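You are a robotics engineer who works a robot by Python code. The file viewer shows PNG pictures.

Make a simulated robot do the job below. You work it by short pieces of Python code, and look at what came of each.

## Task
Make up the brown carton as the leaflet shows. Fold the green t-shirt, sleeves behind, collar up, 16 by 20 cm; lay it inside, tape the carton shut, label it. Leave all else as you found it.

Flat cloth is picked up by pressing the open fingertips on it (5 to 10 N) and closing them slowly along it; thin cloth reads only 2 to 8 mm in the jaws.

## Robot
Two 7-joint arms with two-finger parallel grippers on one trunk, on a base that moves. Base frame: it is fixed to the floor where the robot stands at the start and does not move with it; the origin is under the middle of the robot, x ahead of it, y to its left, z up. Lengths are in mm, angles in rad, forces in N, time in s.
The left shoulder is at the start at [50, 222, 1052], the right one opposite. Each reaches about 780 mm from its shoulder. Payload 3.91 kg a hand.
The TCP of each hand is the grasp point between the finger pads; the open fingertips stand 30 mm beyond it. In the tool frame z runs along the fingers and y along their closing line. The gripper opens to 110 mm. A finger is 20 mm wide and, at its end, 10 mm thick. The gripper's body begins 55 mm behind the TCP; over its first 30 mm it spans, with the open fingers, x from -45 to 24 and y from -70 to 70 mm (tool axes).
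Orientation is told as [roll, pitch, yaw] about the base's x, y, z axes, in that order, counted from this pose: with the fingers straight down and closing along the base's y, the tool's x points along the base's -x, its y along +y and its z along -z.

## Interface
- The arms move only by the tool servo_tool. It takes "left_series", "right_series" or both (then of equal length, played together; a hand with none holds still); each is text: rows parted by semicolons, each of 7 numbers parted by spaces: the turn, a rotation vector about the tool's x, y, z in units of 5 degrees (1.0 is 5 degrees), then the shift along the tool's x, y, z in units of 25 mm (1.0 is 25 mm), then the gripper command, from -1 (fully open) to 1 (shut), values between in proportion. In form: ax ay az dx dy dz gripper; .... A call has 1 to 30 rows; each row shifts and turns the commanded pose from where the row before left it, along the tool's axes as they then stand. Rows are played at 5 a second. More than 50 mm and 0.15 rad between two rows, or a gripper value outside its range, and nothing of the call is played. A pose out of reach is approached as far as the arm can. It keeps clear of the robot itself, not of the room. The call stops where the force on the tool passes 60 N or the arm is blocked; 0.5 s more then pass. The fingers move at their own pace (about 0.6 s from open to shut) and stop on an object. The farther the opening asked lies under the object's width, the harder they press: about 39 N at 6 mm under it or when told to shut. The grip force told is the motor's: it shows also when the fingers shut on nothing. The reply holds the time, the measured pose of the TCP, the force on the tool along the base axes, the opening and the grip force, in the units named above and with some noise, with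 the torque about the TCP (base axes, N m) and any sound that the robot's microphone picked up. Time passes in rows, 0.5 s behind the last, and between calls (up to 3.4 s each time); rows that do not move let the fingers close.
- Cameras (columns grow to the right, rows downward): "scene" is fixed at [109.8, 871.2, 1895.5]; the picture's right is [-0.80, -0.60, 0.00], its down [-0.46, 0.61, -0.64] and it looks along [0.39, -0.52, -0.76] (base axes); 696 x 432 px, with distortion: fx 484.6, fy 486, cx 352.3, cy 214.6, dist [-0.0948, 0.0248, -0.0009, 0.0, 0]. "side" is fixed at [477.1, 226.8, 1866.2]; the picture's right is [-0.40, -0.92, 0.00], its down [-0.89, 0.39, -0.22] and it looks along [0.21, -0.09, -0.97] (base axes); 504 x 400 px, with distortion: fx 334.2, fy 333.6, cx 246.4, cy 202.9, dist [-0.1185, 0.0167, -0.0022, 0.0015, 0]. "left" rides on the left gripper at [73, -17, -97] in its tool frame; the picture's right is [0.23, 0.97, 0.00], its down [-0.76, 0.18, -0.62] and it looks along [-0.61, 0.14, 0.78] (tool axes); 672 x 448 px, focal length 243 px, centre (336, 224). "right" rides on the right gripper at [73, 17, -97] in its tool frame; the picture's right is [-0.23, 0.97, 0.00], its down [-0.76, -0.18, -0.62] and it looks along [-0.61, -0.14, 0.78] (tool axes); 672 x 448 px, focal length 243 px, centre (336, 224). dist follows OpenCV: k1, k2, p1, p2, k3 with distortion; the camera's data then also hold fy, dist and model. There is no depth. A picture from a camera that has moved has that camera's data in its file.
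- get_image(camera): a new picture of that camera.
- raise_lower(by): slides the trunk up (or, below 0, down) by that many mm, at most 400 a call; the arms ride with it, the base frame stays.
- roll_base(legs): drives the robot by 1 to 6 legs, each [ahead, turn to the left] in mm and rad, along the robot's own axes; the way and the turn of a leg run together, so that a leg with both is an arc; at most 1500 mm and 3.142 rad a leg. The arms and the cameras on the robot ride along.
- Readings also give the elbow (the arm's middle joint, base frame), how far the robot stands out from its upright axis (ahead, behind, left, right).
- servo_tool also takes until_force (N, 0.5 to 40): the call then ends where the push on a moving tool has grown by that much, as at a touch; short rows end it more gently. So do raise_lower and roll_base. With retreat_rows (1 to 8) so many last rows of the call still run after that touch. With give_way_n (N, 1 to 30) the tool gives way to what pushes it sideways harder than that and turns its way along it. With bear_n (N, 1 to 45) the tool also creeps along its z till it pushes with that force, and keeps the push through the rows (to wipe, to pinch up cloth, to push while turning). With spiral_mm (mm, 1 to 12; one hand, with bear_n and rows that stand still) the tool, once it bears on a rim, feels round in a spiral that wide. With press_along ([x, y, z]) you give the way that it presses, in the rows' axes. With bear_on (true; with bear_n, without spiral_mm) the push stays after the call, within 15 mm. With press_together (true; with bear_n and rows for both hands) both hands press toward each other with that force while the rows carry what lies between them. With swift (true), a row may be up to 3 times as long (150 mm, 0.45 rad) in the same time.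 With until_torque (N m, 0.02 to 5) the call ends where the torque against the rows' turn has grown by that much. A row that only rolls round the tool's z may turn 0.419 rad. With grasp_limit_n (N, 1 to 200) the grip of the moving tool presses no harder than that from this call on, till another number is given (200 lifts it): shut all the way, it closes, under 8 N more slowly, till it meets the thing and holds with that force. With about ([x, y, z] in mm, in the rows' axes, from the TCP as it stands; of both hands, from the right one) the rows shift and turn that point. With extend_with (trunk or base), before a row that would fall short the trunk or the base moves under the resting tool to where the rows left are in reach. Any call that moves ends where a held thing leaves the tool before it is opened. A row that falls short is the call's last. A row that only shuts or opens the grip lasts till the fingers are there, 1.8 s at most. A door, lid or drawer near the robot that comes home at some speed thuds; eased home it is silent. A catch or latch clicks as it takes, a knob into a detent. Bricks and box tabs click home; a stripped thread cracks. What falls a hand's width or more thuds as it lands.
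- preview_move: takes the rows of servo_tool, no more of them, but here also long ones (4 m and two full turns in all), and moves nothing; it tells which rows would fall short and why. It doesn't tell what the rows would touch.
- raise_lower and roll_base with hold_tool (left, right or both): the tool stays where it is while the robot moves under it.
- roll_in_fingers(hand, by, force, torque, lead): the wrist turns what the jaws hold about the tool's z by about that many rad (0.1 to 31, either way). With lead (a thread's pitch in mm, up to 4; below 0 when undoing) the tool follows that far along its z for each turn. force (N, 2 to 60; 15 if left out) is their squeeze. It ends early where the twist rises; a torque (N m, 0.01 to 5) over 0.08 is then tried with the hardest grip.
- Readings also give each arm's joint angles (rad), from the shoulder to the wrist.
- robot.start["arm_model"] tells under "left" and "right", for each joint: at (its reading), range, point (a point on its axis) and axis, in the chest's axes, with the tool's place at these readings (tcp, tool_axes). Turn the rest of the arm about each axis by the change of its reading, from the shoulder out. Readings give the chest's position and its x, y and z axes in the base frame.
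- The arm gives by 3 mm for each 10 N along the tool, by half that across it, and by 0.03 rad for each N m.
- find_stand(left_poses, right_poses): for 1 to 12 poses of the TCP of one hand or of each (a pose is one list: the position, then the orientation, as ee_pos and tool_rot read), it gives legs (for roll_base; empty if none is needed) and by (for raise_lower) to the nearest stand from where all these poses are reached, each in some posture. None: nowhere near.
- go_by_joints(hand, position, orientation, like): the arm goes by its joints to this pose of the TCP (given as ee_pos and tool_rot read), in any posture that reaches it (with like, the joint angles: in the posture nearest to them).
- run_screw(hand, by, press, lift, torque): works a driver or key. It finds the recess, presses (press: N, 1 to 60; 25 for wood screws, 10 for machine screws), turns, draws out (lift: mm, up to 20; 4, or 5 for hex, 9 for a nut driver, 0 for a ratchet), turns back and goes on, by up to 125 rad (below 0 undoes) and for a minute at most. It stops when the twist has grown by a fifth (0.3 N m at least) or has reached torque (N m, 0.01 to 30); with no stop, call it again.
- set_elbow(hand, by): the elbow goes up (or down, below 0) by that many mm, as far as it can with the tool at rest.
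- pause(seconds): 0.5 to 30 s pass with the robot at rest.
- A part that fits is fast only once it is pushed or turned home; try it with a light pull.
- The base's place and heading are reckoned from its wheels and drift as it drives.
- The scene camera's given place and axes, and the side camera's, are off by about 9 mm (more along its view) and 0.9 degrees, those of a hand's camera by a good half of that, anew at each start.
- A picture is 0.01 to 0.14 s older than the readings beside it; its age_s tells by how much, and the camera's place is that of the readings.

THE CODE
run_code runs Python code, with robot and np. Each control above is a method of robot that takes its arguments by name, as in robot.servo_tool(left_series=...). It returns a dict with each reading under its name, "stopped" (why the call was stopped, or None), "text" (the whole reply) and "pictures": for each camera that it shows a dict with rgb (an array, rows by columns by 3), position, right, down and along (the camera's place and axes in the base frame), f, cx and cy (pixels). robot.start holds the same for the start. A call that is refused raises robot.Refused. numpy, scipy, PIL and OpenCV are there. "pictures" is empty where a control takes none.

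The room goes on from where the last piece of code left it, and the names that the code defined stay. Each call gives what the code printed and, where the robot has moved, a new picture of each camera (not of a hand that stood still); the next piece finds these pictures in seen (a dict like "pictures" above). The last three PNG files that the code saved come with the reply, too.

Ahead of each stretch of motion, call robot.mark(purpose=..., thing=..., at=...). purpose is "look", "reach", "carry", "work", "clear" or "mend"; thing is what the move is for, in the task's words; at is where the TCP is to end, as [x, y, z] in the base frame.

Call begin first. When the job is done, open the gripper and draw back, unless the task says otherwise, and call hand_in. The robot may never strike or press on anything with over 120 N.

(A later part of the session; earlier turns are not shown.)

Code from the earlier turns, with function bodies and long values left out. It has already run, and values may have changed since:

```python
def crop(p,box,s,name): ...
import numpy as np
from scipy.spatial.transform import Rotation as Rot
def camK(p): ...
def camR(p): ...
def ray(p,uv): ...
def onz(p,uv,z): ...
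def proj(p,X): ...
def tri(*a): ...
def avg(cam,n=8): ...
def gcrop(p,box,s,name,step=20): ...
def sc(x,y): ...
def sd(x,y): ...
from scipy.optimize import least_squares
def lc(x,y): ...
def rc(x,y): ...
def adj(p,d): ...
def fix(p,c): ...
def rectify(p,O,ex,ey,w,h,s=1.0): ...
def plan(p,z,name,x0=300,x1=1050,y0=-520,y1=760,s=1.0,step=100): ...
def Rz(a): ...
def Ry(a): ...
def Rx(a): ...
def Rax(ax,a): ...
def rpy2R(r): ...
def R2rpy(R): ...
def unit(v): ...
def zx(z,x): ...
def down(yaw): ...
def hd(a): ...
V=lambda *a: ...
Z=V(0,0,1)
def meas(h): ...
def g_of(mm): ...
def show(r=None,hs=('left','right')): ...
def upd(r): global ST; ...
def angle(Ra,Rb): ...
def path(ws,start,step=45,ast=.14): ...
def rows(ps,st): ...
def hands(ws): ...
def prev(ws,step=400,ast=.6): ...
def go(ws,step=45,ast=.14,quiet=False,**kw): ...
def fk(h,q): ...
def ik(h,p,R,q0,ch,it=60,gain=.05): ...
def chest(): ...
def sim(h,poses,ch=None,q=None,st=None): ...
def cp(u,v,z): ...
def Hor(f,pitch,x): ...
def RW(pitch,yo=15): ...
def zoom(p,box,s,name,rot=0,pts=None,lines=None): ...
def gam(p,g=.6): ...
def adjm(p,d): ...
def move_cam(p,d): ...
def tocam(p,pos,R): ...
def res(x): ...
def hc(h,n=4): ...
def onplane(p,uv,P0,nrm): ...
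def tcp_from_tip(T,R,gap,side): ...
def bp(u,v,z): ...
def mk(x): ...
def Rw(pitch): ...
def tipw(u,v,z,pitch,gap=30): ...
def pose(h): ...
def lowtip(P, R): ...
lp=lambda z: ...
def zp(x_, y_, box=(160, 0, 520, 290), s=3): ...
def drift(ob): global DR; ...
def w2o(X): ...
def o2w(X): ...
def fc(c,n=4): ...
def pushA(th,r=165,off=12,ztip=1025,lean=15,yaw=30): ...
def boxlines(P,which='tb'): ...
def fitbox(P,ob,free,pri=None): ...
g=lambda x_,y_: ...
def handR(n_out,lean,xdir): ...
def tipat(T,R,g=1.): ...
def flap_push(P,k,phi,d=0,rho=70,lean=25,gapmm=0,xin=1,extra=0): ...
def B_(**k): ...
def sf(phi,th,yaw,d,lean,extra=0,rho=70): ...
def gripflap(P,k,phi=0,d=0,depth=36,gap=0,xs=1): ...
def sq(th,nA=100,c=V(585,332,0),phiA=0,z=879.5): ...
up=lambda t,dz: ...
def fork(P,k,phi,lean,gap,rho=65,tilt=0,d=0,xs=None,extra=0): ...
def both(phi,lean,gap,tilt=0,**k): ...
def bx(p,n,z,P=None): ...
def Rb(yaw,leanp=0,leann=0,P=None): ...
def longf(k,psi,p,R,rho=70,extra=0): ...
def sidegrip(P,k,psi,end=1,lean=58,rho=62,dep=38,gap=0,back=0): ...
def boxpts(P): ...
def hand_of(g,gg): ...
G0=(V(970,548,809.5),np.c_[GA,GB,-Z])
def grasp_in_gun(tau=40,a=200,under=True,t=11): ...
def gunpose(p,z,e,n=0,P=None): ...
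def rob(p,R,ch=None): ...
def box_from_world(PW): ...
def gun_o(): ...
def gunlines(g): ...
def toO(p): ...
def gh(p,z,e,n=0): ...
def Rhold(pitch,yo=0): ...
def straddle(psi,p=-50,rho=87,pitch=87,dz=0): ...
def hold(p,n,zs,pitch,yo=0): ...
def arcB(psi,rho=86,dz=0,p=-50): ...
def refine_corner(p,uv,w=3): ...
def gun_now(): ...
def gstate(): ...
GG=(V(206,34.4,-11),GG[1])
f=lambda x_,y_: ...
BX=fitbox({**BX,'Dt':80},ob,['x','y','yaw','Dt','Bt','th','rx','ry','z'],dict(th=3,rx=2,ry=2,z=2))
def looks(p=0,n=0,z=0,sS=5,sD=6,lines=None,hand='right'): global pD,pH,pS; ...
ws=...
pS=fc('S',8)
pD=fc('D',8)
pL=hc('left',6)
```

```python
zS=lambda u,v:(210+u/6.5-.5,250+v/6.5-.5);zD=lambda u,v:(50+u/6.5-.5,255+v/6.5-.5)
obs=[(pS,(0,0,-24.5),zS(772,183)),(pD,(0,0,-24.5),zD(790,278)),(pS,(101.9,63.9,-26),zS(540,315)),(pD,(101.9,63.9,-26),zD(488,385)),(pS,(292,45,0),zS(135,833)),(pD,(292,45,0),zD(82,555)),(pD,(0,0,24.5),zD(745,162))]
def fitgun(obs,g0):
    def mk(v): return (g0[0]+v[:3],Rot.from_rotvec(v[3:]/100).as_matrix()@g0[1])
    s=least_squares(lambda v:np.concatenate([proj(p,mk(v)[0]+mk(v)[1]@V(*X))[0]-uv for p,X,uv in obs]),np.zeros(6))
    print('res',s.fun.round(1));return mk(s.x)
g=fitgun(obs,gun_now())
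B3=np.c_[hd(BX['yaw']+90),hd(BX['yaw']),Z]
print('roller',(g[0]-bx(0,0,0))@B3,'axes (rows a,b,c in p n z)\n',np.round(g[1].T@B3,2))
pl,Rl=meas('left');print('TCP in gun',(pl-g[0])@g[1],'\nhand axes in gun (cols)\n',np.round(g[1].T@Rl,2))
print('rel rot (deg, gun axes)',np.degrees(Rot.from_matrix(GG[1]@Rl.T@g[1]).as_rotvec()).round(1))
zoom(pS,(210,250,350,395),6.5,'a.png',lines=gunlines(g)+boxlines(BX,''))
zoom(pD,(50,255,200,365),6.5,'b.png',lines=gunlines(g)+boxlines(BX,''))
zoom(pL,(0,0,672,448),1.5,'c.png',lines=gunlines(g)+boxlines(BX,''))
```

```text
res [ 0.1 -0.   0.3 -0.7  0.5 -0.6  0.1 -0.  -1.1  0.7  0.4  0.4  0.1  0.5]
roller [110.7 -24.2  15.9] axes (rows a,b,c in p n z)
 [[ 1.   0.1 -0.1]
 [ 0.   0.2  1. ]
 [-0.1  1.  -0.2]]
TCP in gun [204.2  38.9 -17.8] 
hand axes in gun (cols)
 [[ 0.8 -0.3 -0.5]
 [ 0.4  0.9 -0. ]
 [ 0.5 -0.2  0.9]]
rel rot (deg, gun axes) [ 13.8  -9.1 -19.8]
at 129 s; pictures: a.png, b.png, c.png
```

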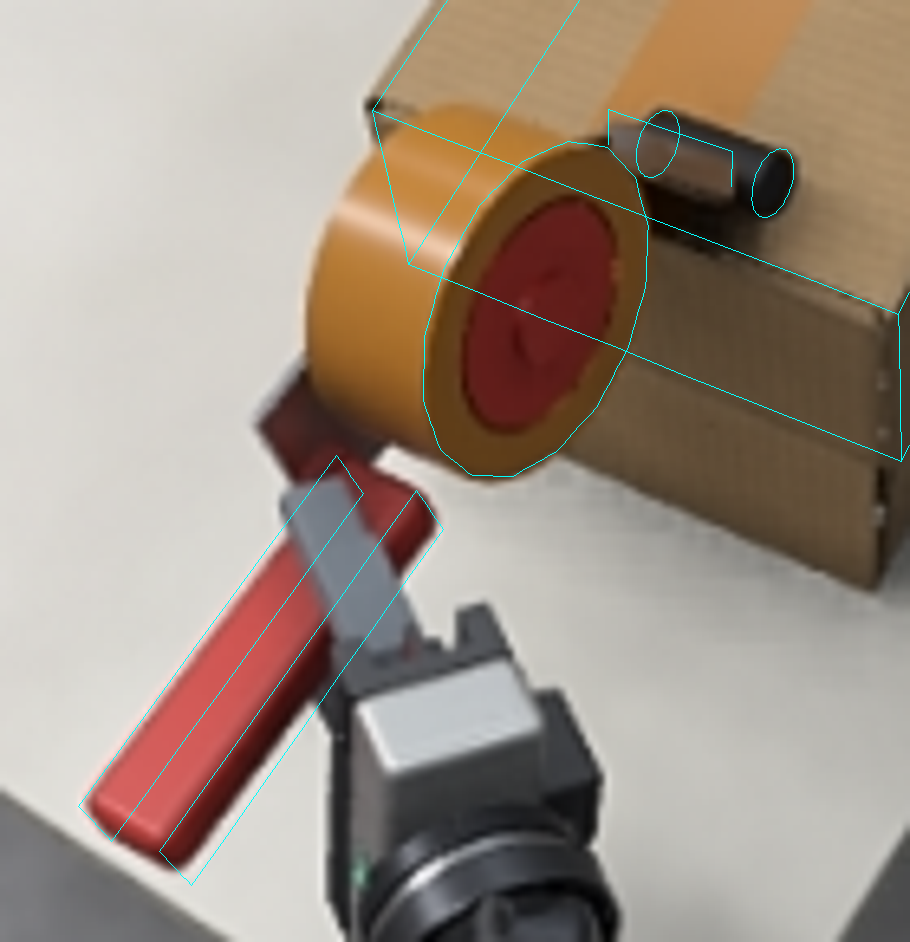

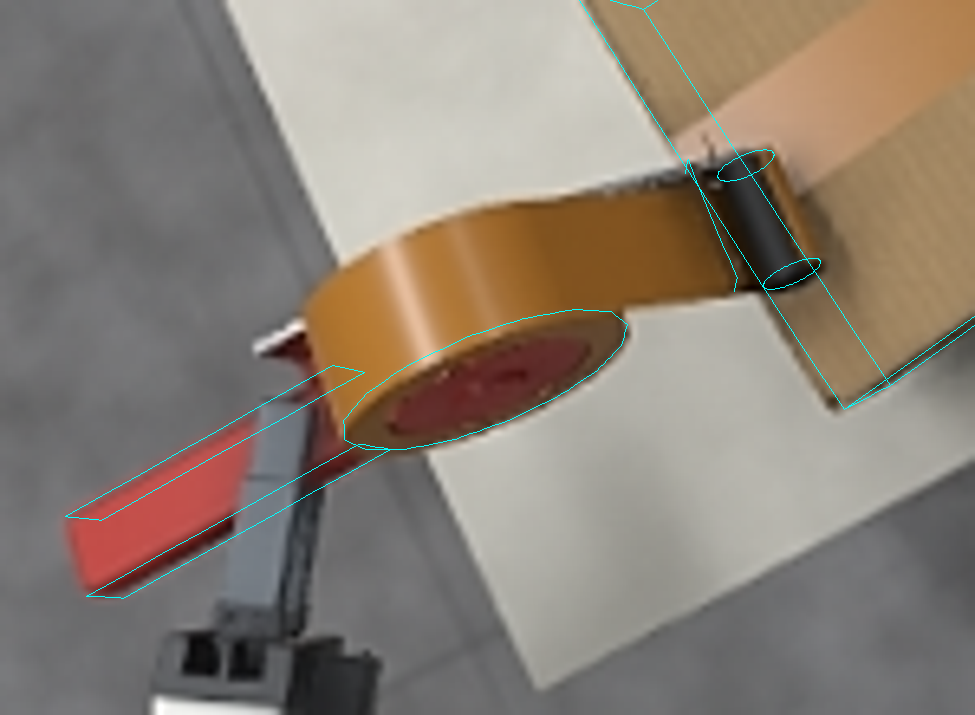

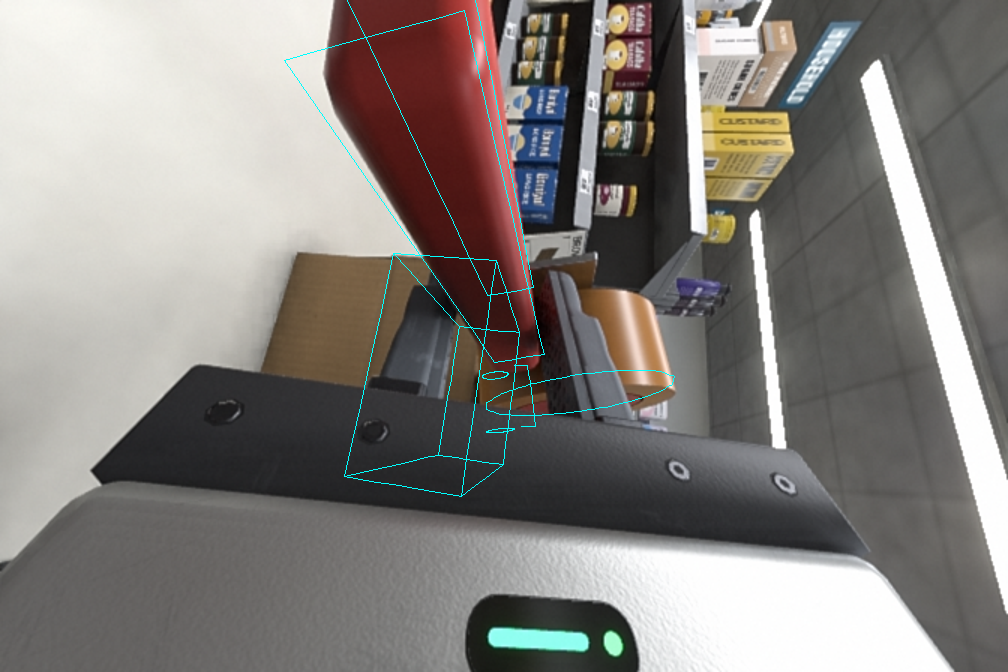

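```python
robot.mark(purpose='mend',thing='tape gun, turned in the jaws',at=gh(115,13,25)[0].tolist())
r=go([{'left':gh(*w),'step':14} for w in [(136,-40,22),(127,-12,23),(115,13,25)]]);gstate()
pS=fc('S',8);pD=fc('D',8);pL=hc('left',6);g=gun_now()
zoom(pS,(210,235,350,380),6.5,'a.png',lines=gunlines(g))
zoom(pD,(50,255,200,365),6.5,'b.png',lines=gunlines(g))
zoom(pL,(0,0,672,448),1.5,'c.png',lines=gunlines(g))
```

```text
t 131.2 stopped: None base [129.9, 144.4, 0.078] chest [129.3, 142.5, 1203.7]
left [ 525.8  601.8 1114. ] rpy [  73.2   19.4 -121.3] F [-0.2 -0.9 -1.7] M [0.06, 0.33, 0.28] gap 21.7 gf 38.8 q [2.14, 1.91, -2.11, 1.9, -0.8, 0.59, 0.22] elb [75.0, 648.0, 1150.0]
  >> left joints allow a turn about the tool's z of: [3.491, -4.363] | stops so far: 1
  rows 9 / 9 err {'left': [2.0, 0.6]}
roller p n z [115.    0.7  13.5] | left F [-0.8 -0.4 -1.7] M [0.31, 0.12, 0.28] gap 21.7 | right F [-0.6 -0.7  7.9] z 1007.0
at 131 s; pictures: scene, left, side, a.png, b.png, c.png
```

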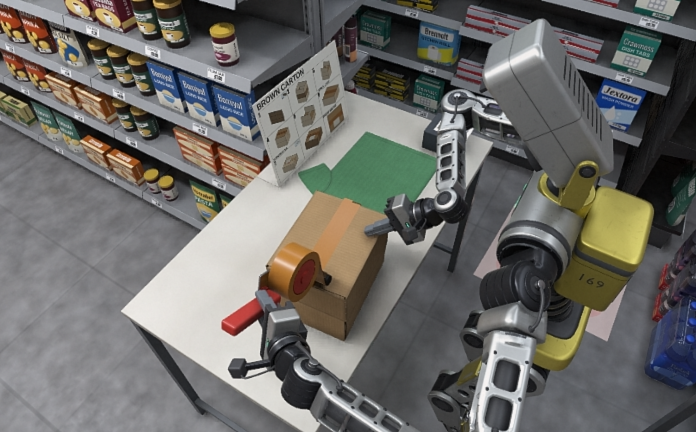

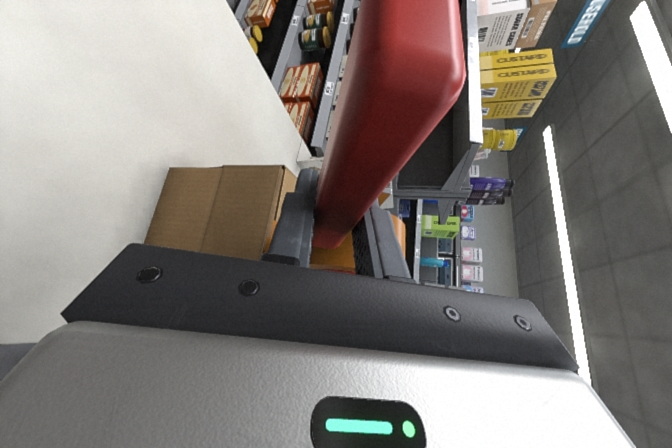

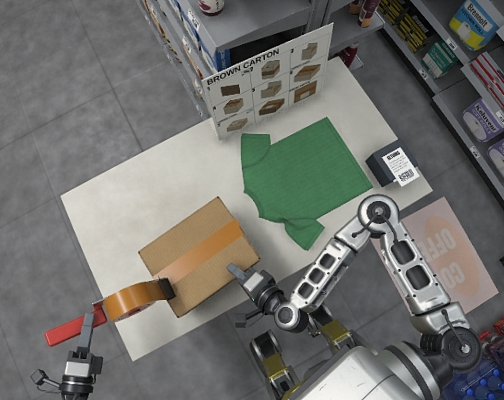

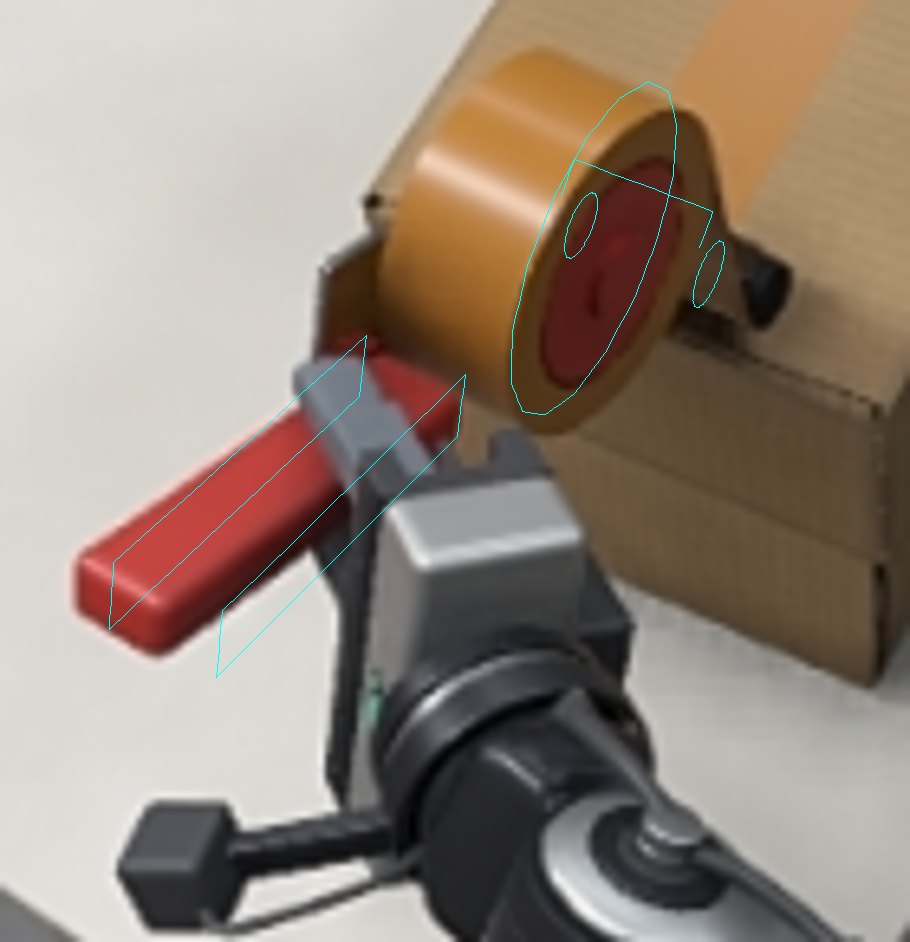

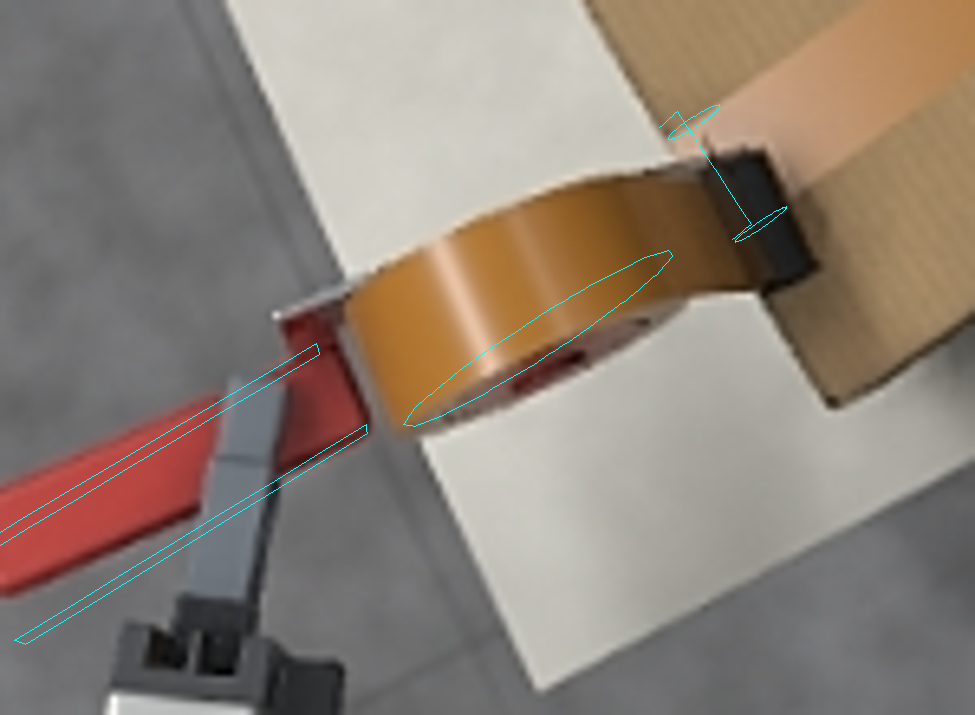

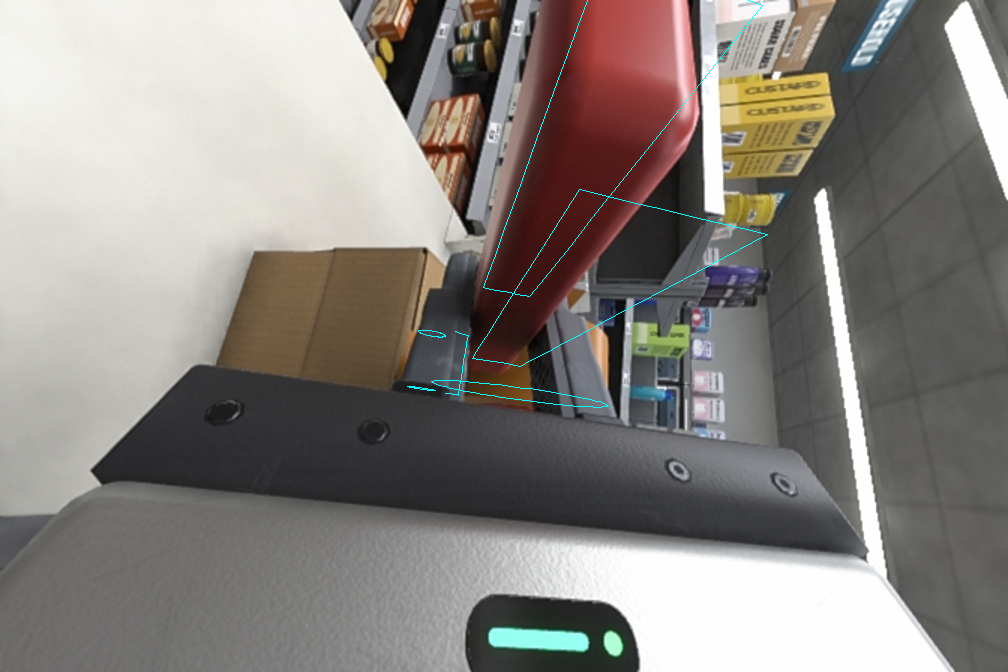

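```python
zS=lambda u,v:(210+u/6.5-.5,235+v/6.5-.5)
obs=[(pS,(0,0,-24.5),zS(768,290)),(pD,(0,0,-24.5),zD(793,277)),(pS,(101.9,63.9,-26),zS(612,272)),(pD,(101.9,63.9,-26),zD(548,366)),(pS,(292,39.4,0),zS(115,607)),(pD,(0,0,24.5),zD(742,160))]
g=fitgun(obs,gun_now())
def gunrep(g):
    print('roller',(g[0]-bx(0,0,0))@B3,'axes (rows a,b,c in p n z)',np.round(g[1].T@B3,3).tolist())
    pl,Rl=meas('left');print('TCP in gun',(pl-g[0])@g[1],'rel rot (deg, gun axes)',np.degrees(Rot.from_matrix(GG[1]@Rl.T@g[1]).as_rotvec()).round(1))
gunrep(g)
pl,Rl=meas('left')
GG0=GG
def mkGG(v): return (V(v[0],34.4+v[3],v[1]),Ry(v[2])@GG0[1])
def gun_of(gg): return (pl-Rl@gg[1].T@gg[0],Rl@gg[1].T)
s=least_squares(lambda v:np.concatenate([proj(p,gun_of(mkGG(v))[0]+gun_of(mkGG(v))[1]@V(*X))[0]-uv for p,X,uv in obs]),[206,-11,0,0]);print(s.x,s.fun.round(1))
g2=gun_of(mkGG(s.x));gunrep(g2)
zoom(pS,(210,235,350,380),6.5,'a.png',lines=gunlines(g2))
zoom(pD,(50,255,200,365),6.5,'b.png',lines=gunlines(g2))
zoom(pL,(0,0,672,448),1.5,'c.png',lines=gunlines(g2))
print(Ry(10).round(3))
```

```text
res [ 0.2  0.5 -0.2 -0.6  1.  -0.7  0.1 -0.3 -0.6  0.4 -0.4  0.2]
roller [111.7 -22.7  14. ] axes (rows a,b,c in p n z) [[0.909, 0.141, 0.392], [-0.397, 0.007, 0.918], [-0.127, 0.99, -0.062]]
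TCP in gun [206.8  40.  -18.3] rel rot (deg, gun axes) [ 0.5 -8.4 -2.1]
[207.1 -17.1   7.7   3.1] [-0.8  2.4 -1.1 -0.5  1.4 -0.4  0.7 -0.3  0.5 -1.7 -1.4  0.5]
roller [114.9 -21.3   9.9] axes (rows a,b,c in p n z) [[0.895, 0.131, 0.426], [-0.43, -0.004, 0.903], [-0.12, 0.991, -0.053]]
TCP in gun [207.1  37.5 -17.1] rel rot (deg, gun axes) [ 0.  -7.7 -0. ]
[[ 1.   0.   0.2]
 [ 0.   1.   0. ]
 [-0.2  0.   1. ]]
at 131 s; pictures: a.png, b.png, c.png
```

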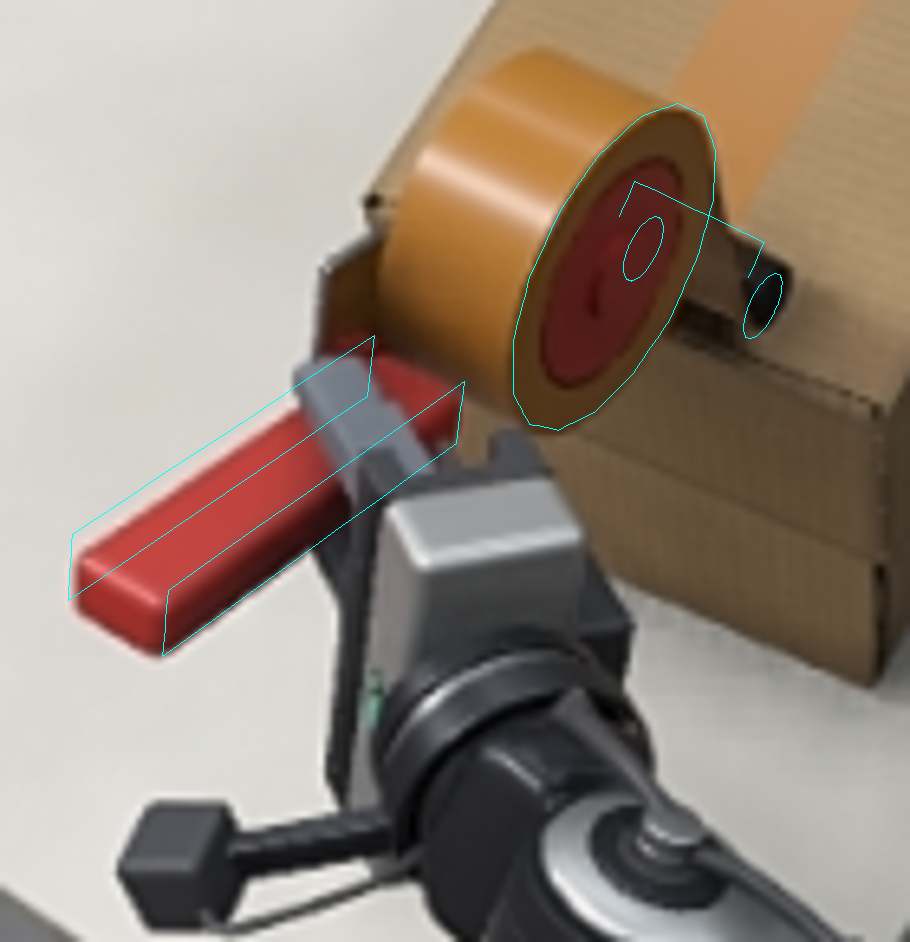

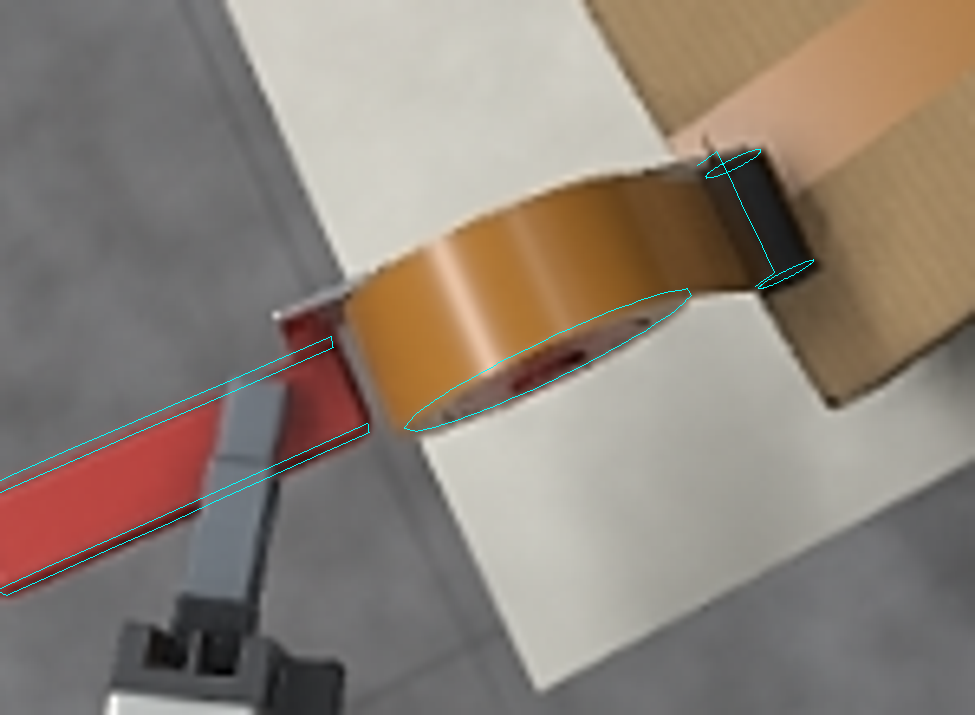

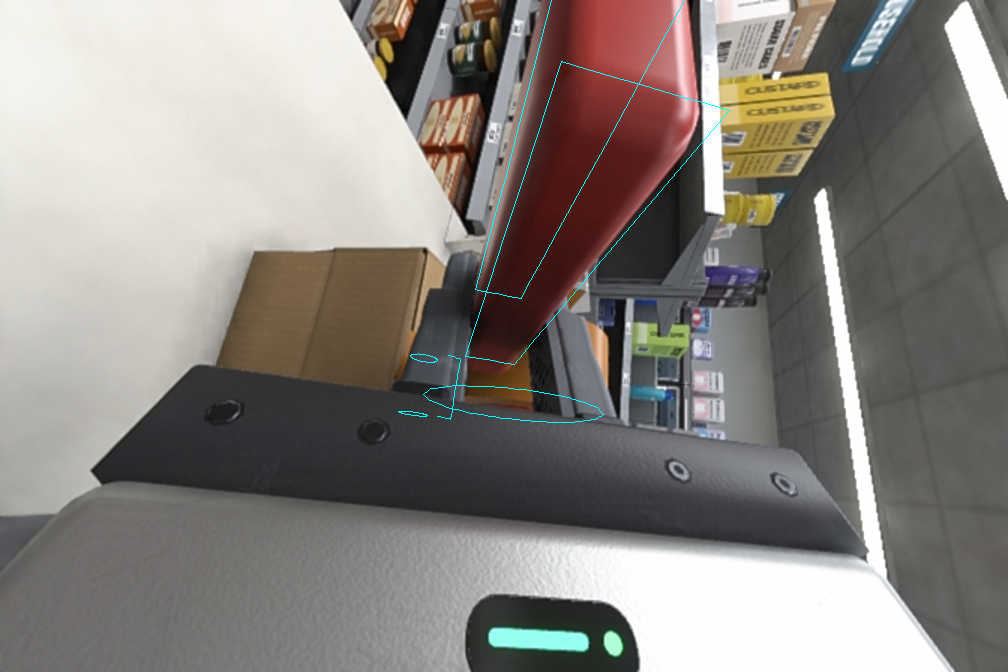

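```python
GG=((pl-g[0])@g[1],g[1].T@Rl)
run=[(120,20,24,-8),(136,18,24,0),(146,11,24,0),(150,1,23,0),(148,-8,22,0),(143,-14,22,0)]
sim('left',[gh(*w) for w in run+[(141,-72,22),(150,-72,45),(165,-72,70)]])
robot.mark(purpose='work',thing='tape over the left edge',at=gh(143,-14,22)[0].tolist())
r=go([{'left':gh(*w),'step':20} for w in run]);gstate()
def look3(bS,bD,s=6.5,lines=None,hand='left'):
    global pS,pD,pH
    pS=fc('S',6);pD=fc('D',6)
    zoom(pS,bS,s,'a.png',lines=lines);zoom(pD,bD,s,'b.png',lines=lines)
    if hand: pH=hc(hand);zoom(pH,(0,0,672,448),1.5,'c.png',lines=lines)
look3((210,235,360,380),(50,245,200,365),lines=gunlines(gun_now())[:2])
```

```text
left [ 509.9  605.2 1121.7] q [1.95, 1.99, -1.95, 2.03, -0.86, 0.41, 0.27] elbow [  46.  639. 1158.] worst 0.0
left [ 514.6  622.5 1119.7] q [1.91, 1.96, -1.94, 1.96, -0.72, 0.43, 0.15] elbow [  52.  642. 1164.] worst 0.0
left [ 512.6  632.3 1112.7] q [1.88, 1.96, -1.93, 1.92, -0.61, 0.44, 0.03] elbow [  51.  643. 1168.] worst 0.0
left [ 511.4  638.2 1099.7] q [1.86, 1.95, -1.97, 1.89, -0.48, 0.44, -0.11] elbow [  52.  643. 1169.] worst 0.0
left [ 511.4  638.3 1087.6] q [1.84, 1.94, -2.0, 1.88, -0.35, 0.43, -0.24] elbow [  54.  644. 1171.] worst 0.0
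left [ 512.4  633.4 1081.6] q [1.79, 1.93, -1.99, 1.89, -0.26, 0.4, -0.33] elbow [  56.  646. 1177.] worst 0.0
left [ 512.8  631.4 1023.6] q [1.95, 1.9, -2.3, 1.82, 0.02, 0.4, -0.71] elbow [  67.  648. 1161.] worst 0.0
left [ 522.6  582.5 1083.6] q [0.82, 1.91, -1.17, 2.14, -0.39, 0.01, -0.33] elbow [  85.  650. 1265.] worst 0.0
left [ 536.4  514.1 1117.1] q [-0.03, 2.33, -0.34, 2.38, -0.03, -0.43, -0.51] elbow [ 170.  589. 1404.] worst 0.0
t 133.0 stopped: None base [129.9, 144.4, 0.078] chest [129.4, 143.0, 1203.6]
left [ 513.   634.8 1082.7] rpy [  76.5   21.4 -112.7] F [-0.1  3.1 -3.6] M [0.65, 0.42, 0.44] gap 21.7 gf 39.2 q [2.21, 2.03, -2.23, 1.89, -0.79, 0.5, 0.09] elb [54.0, 634.0, 1123.0]
  >> left joints allow a turn about the tool's z of: [3.316, -4.363] | stops so far: 1
  rows 7 / 7 err {'left': [1.9, 1.0]}
roller p n z [146.4   1.6 -16. ] | left F [ 3.1  0.5 -3.6] M [0.28, 0.72, 0.44] gap 21.7 | right F [-0.6  0.1  8. ] z 1007.0
at 133 s; pictures: scene, left, side, a.png, b.png, c.png
```

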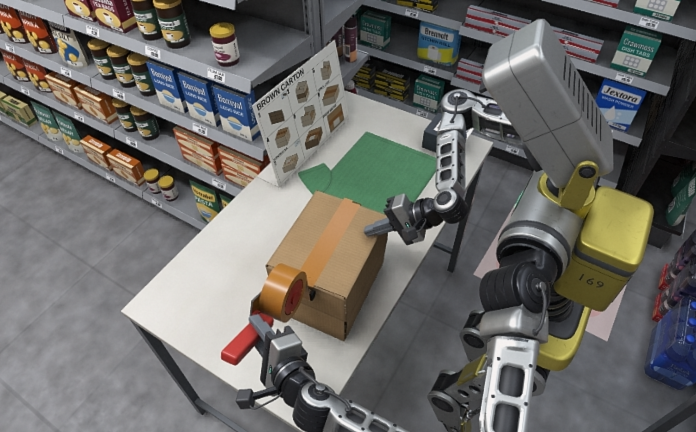

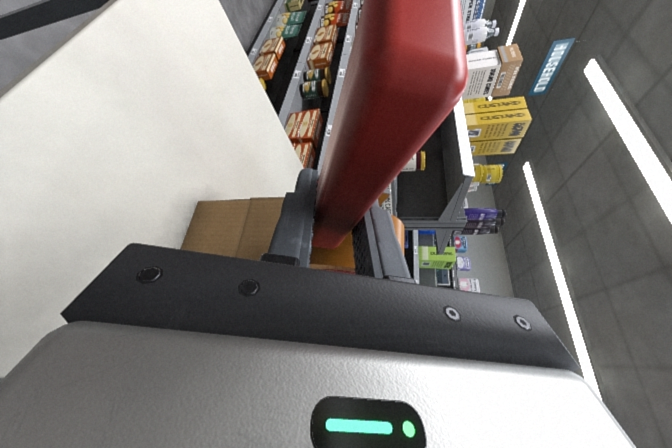

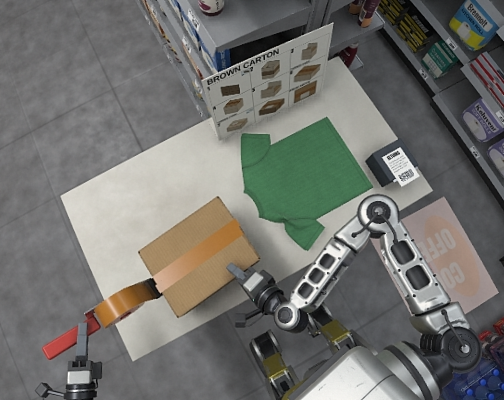

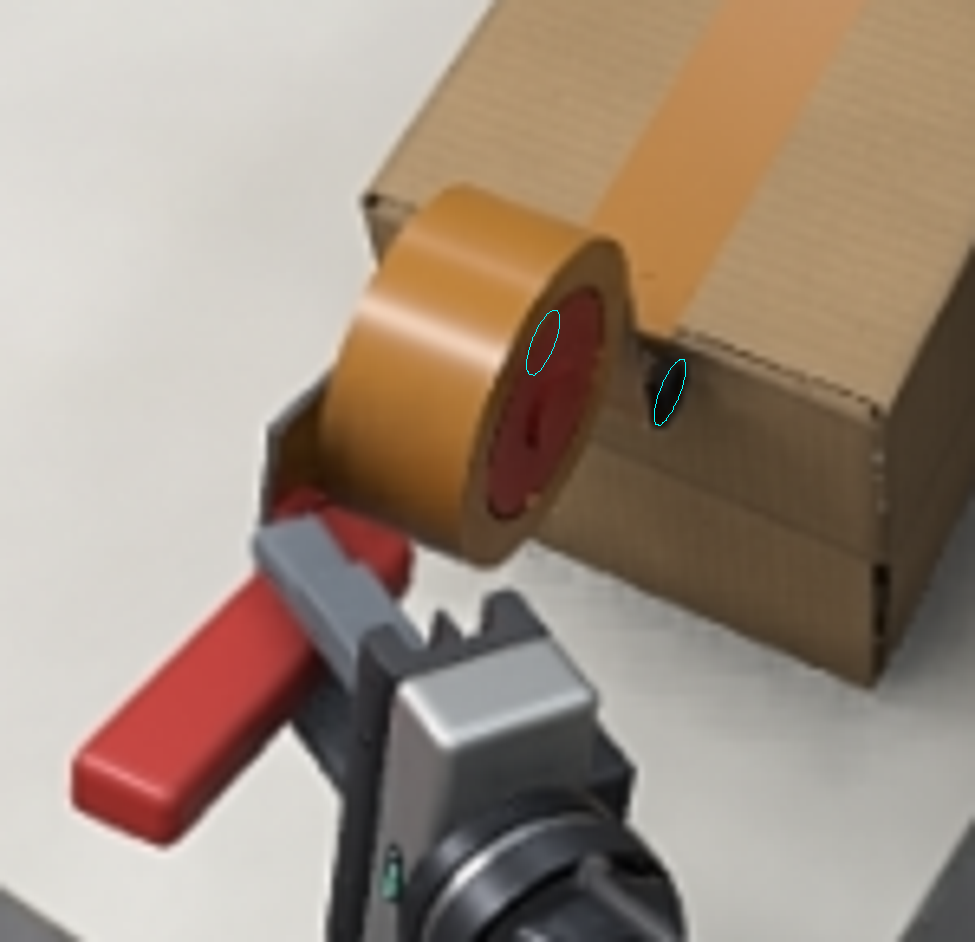

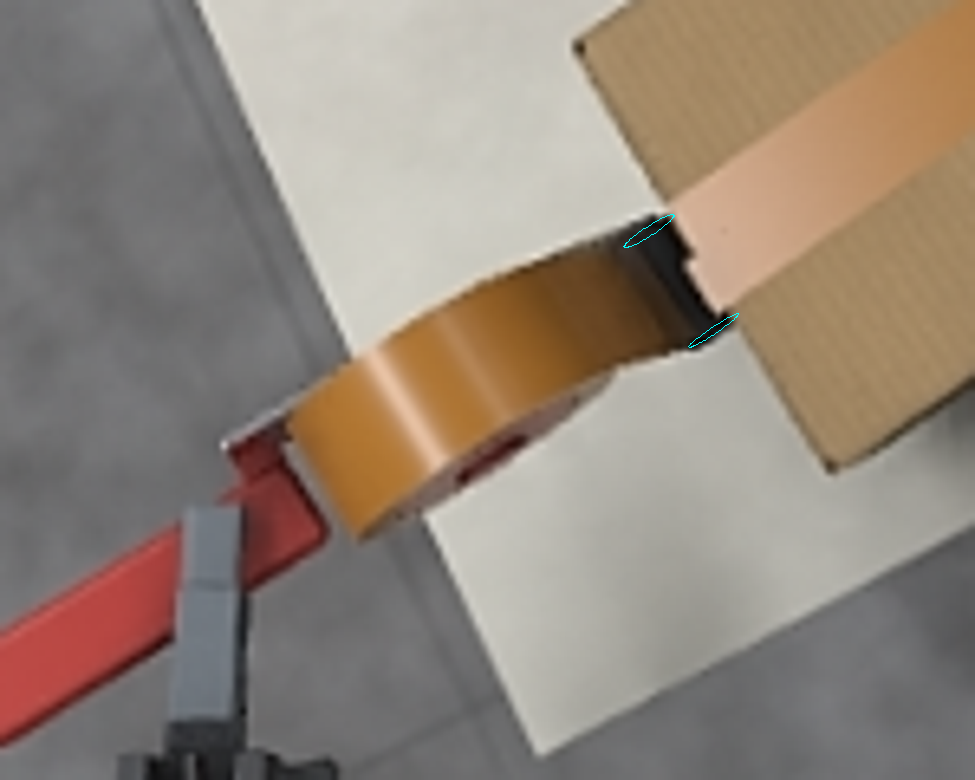

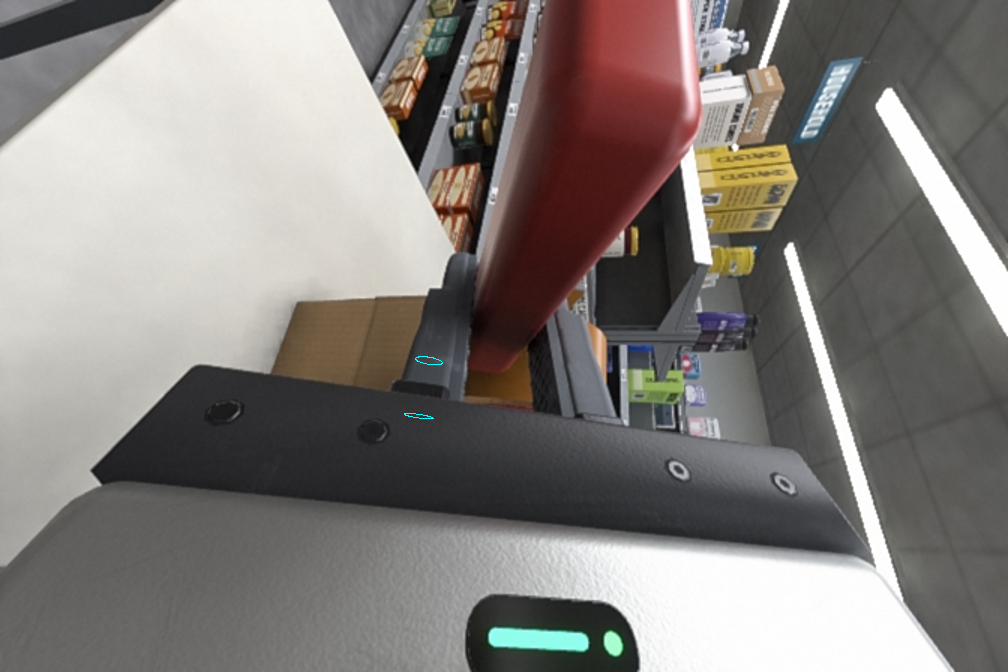

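```python
robot.mark(purpose='work',thing='tape down the left end wall',at=gh(141,-72,22)[0].tolist())
r=go([{'left':gh(141.5,-22,22),'step':15},{'left':gh(141,-72,22),'step':15}]);gstate()
look3((210,245,360,390),(50,245,200,365),lines=gunlines(gun_now())[:2],hand=None)
```

```text
t 134.5 stopped: None base [129.9, 144.4, 0.078] chest [129.4, 143.1, 1204.2]
left [ 513.3  633.5 1024.4] rpy [  76.2   21.8 -112.7] F [-1.7  4.8 -2.1] M [1.0, 0.66, 0.24] gap 21.7 gf 39.1 q [2.37, 2.09, -2.48, 1.82, -0.75, 0.48, -0.11] elb [57.0, 625.0, 1094.0]
  >> left joints allow a turn about the tool's z of: [3.142, -4.189] | heard: rip | stops so far: 1
  rows 5 / 5 err {'left': [2.3, 1.5]}
roller p n z [146.1   1.9 -75.8] | left F [ 5.  -0.7 -2.1] M [0.45, 1.11, 0.24] gap 21.7 | right F [-0.7 -0.   8. ] z 1007.0
at 134 s; pictures: scene, left, side, a.png, b.png
```

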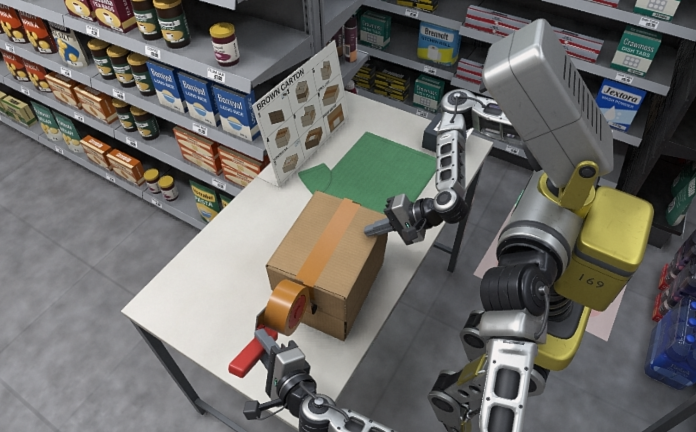

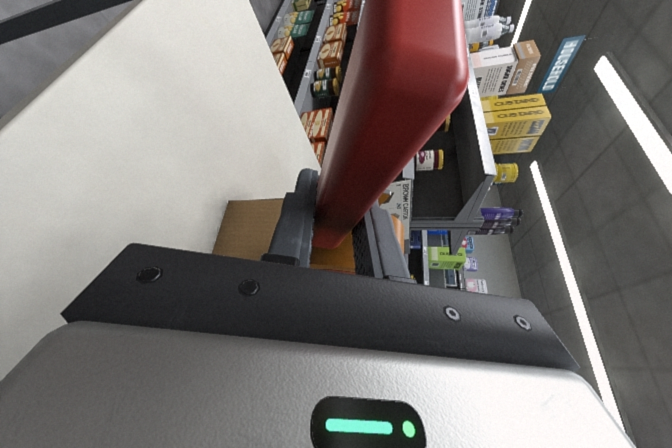

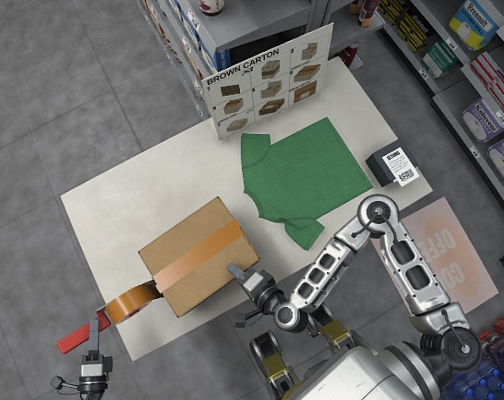

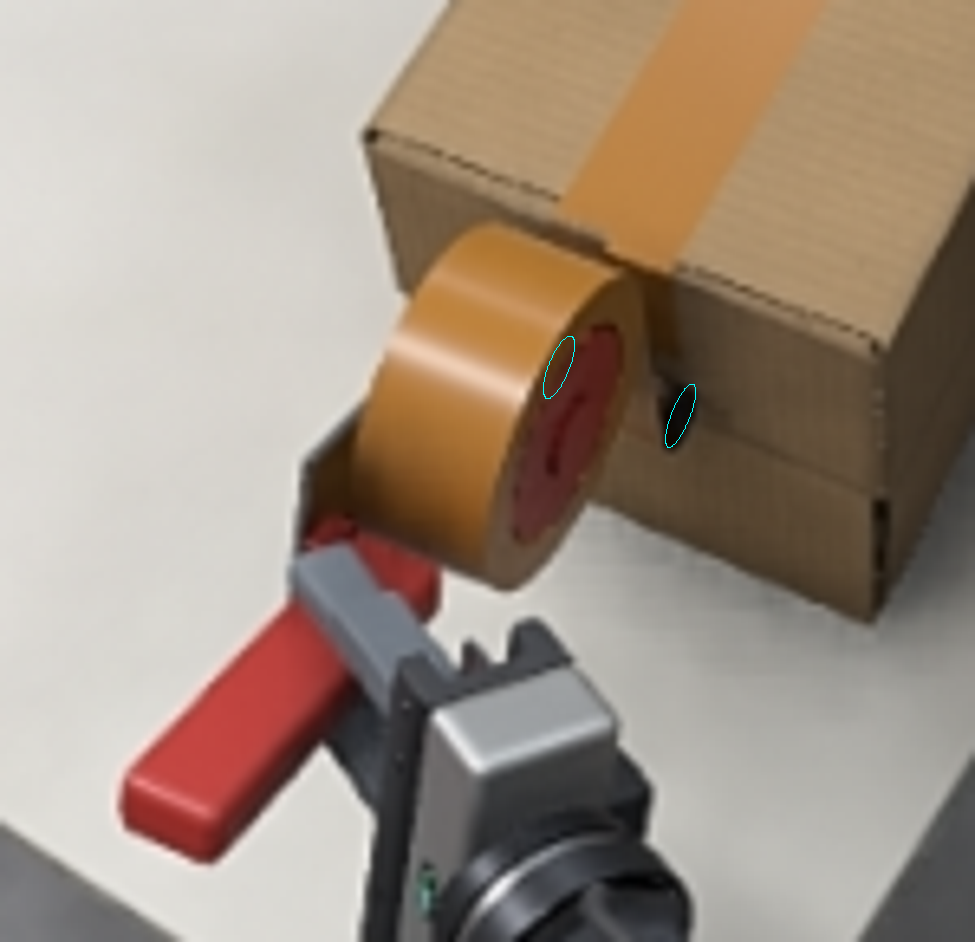

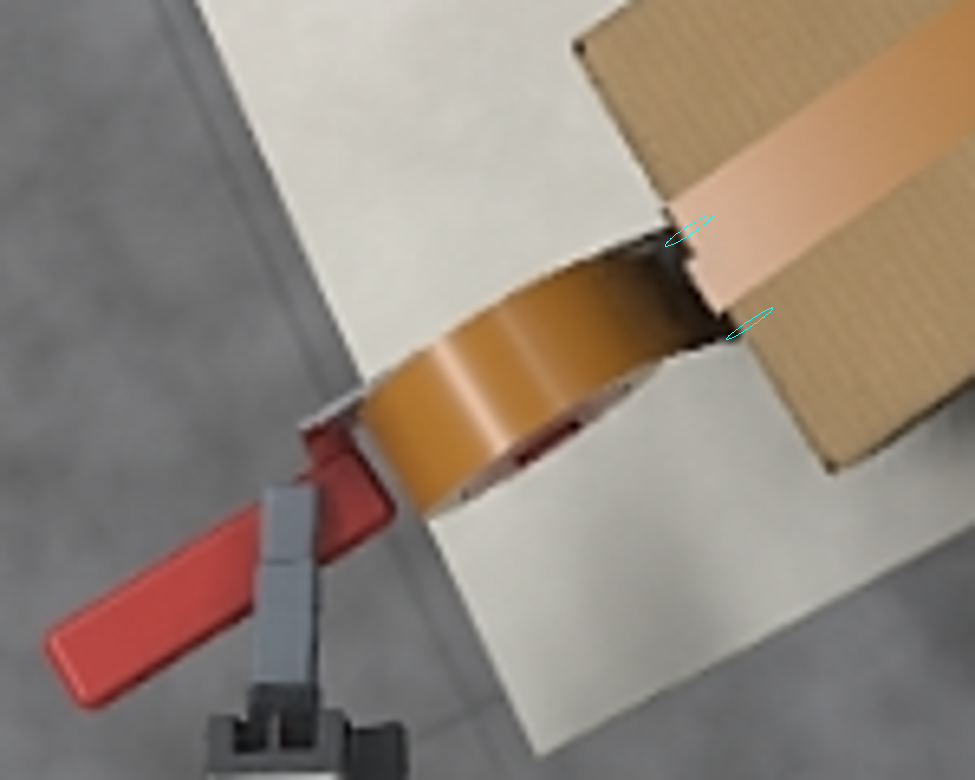

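```python
robot.mark(purpose='work',thing='cut the tape',at=gh(141,-72,46)[0].tolist())
r=go([{'left':gh(141,-73,e),'step':16} for e in (30,38,46)]);gstate()
look3((210,225,360,370),(50,245,200,365),lines=gunlines(gun_now())[:2],hand='left')
```

```text
t 136.0 stopped: None base [129.9, 144.4, 0.078] chest [129.4, 143.0, 1203.3]
left [ 525.1  575.5 1087.1] rpy [  58.6   41.  -121.9] F [-2.7  7.5 -1. ] M [1.09, 0.44, 0.29] gap 21.7 gf 39.2 q [1.65, 1.87, -1.79, 2.17, -1.84, 0.3, 0.96] elb [70.0, 652.0, 1193.0]
  >> left joints allow a turn about the tool's z of: [5.061, -2.094] | stops so far: 1
  rows 6 / 6 err {'left': [5.4, 1.8]}
roller p n z [151.3   2.7 -73.8] | left F [ 7.9 -1.2 -1. ] M [0.22, 1.16, 0.29] gap 21.7 | right F [-4.7  0.6  7.9] z 1007.0
at 136 s; pictures: scene, left, side, a.png, b.png, c.png
```

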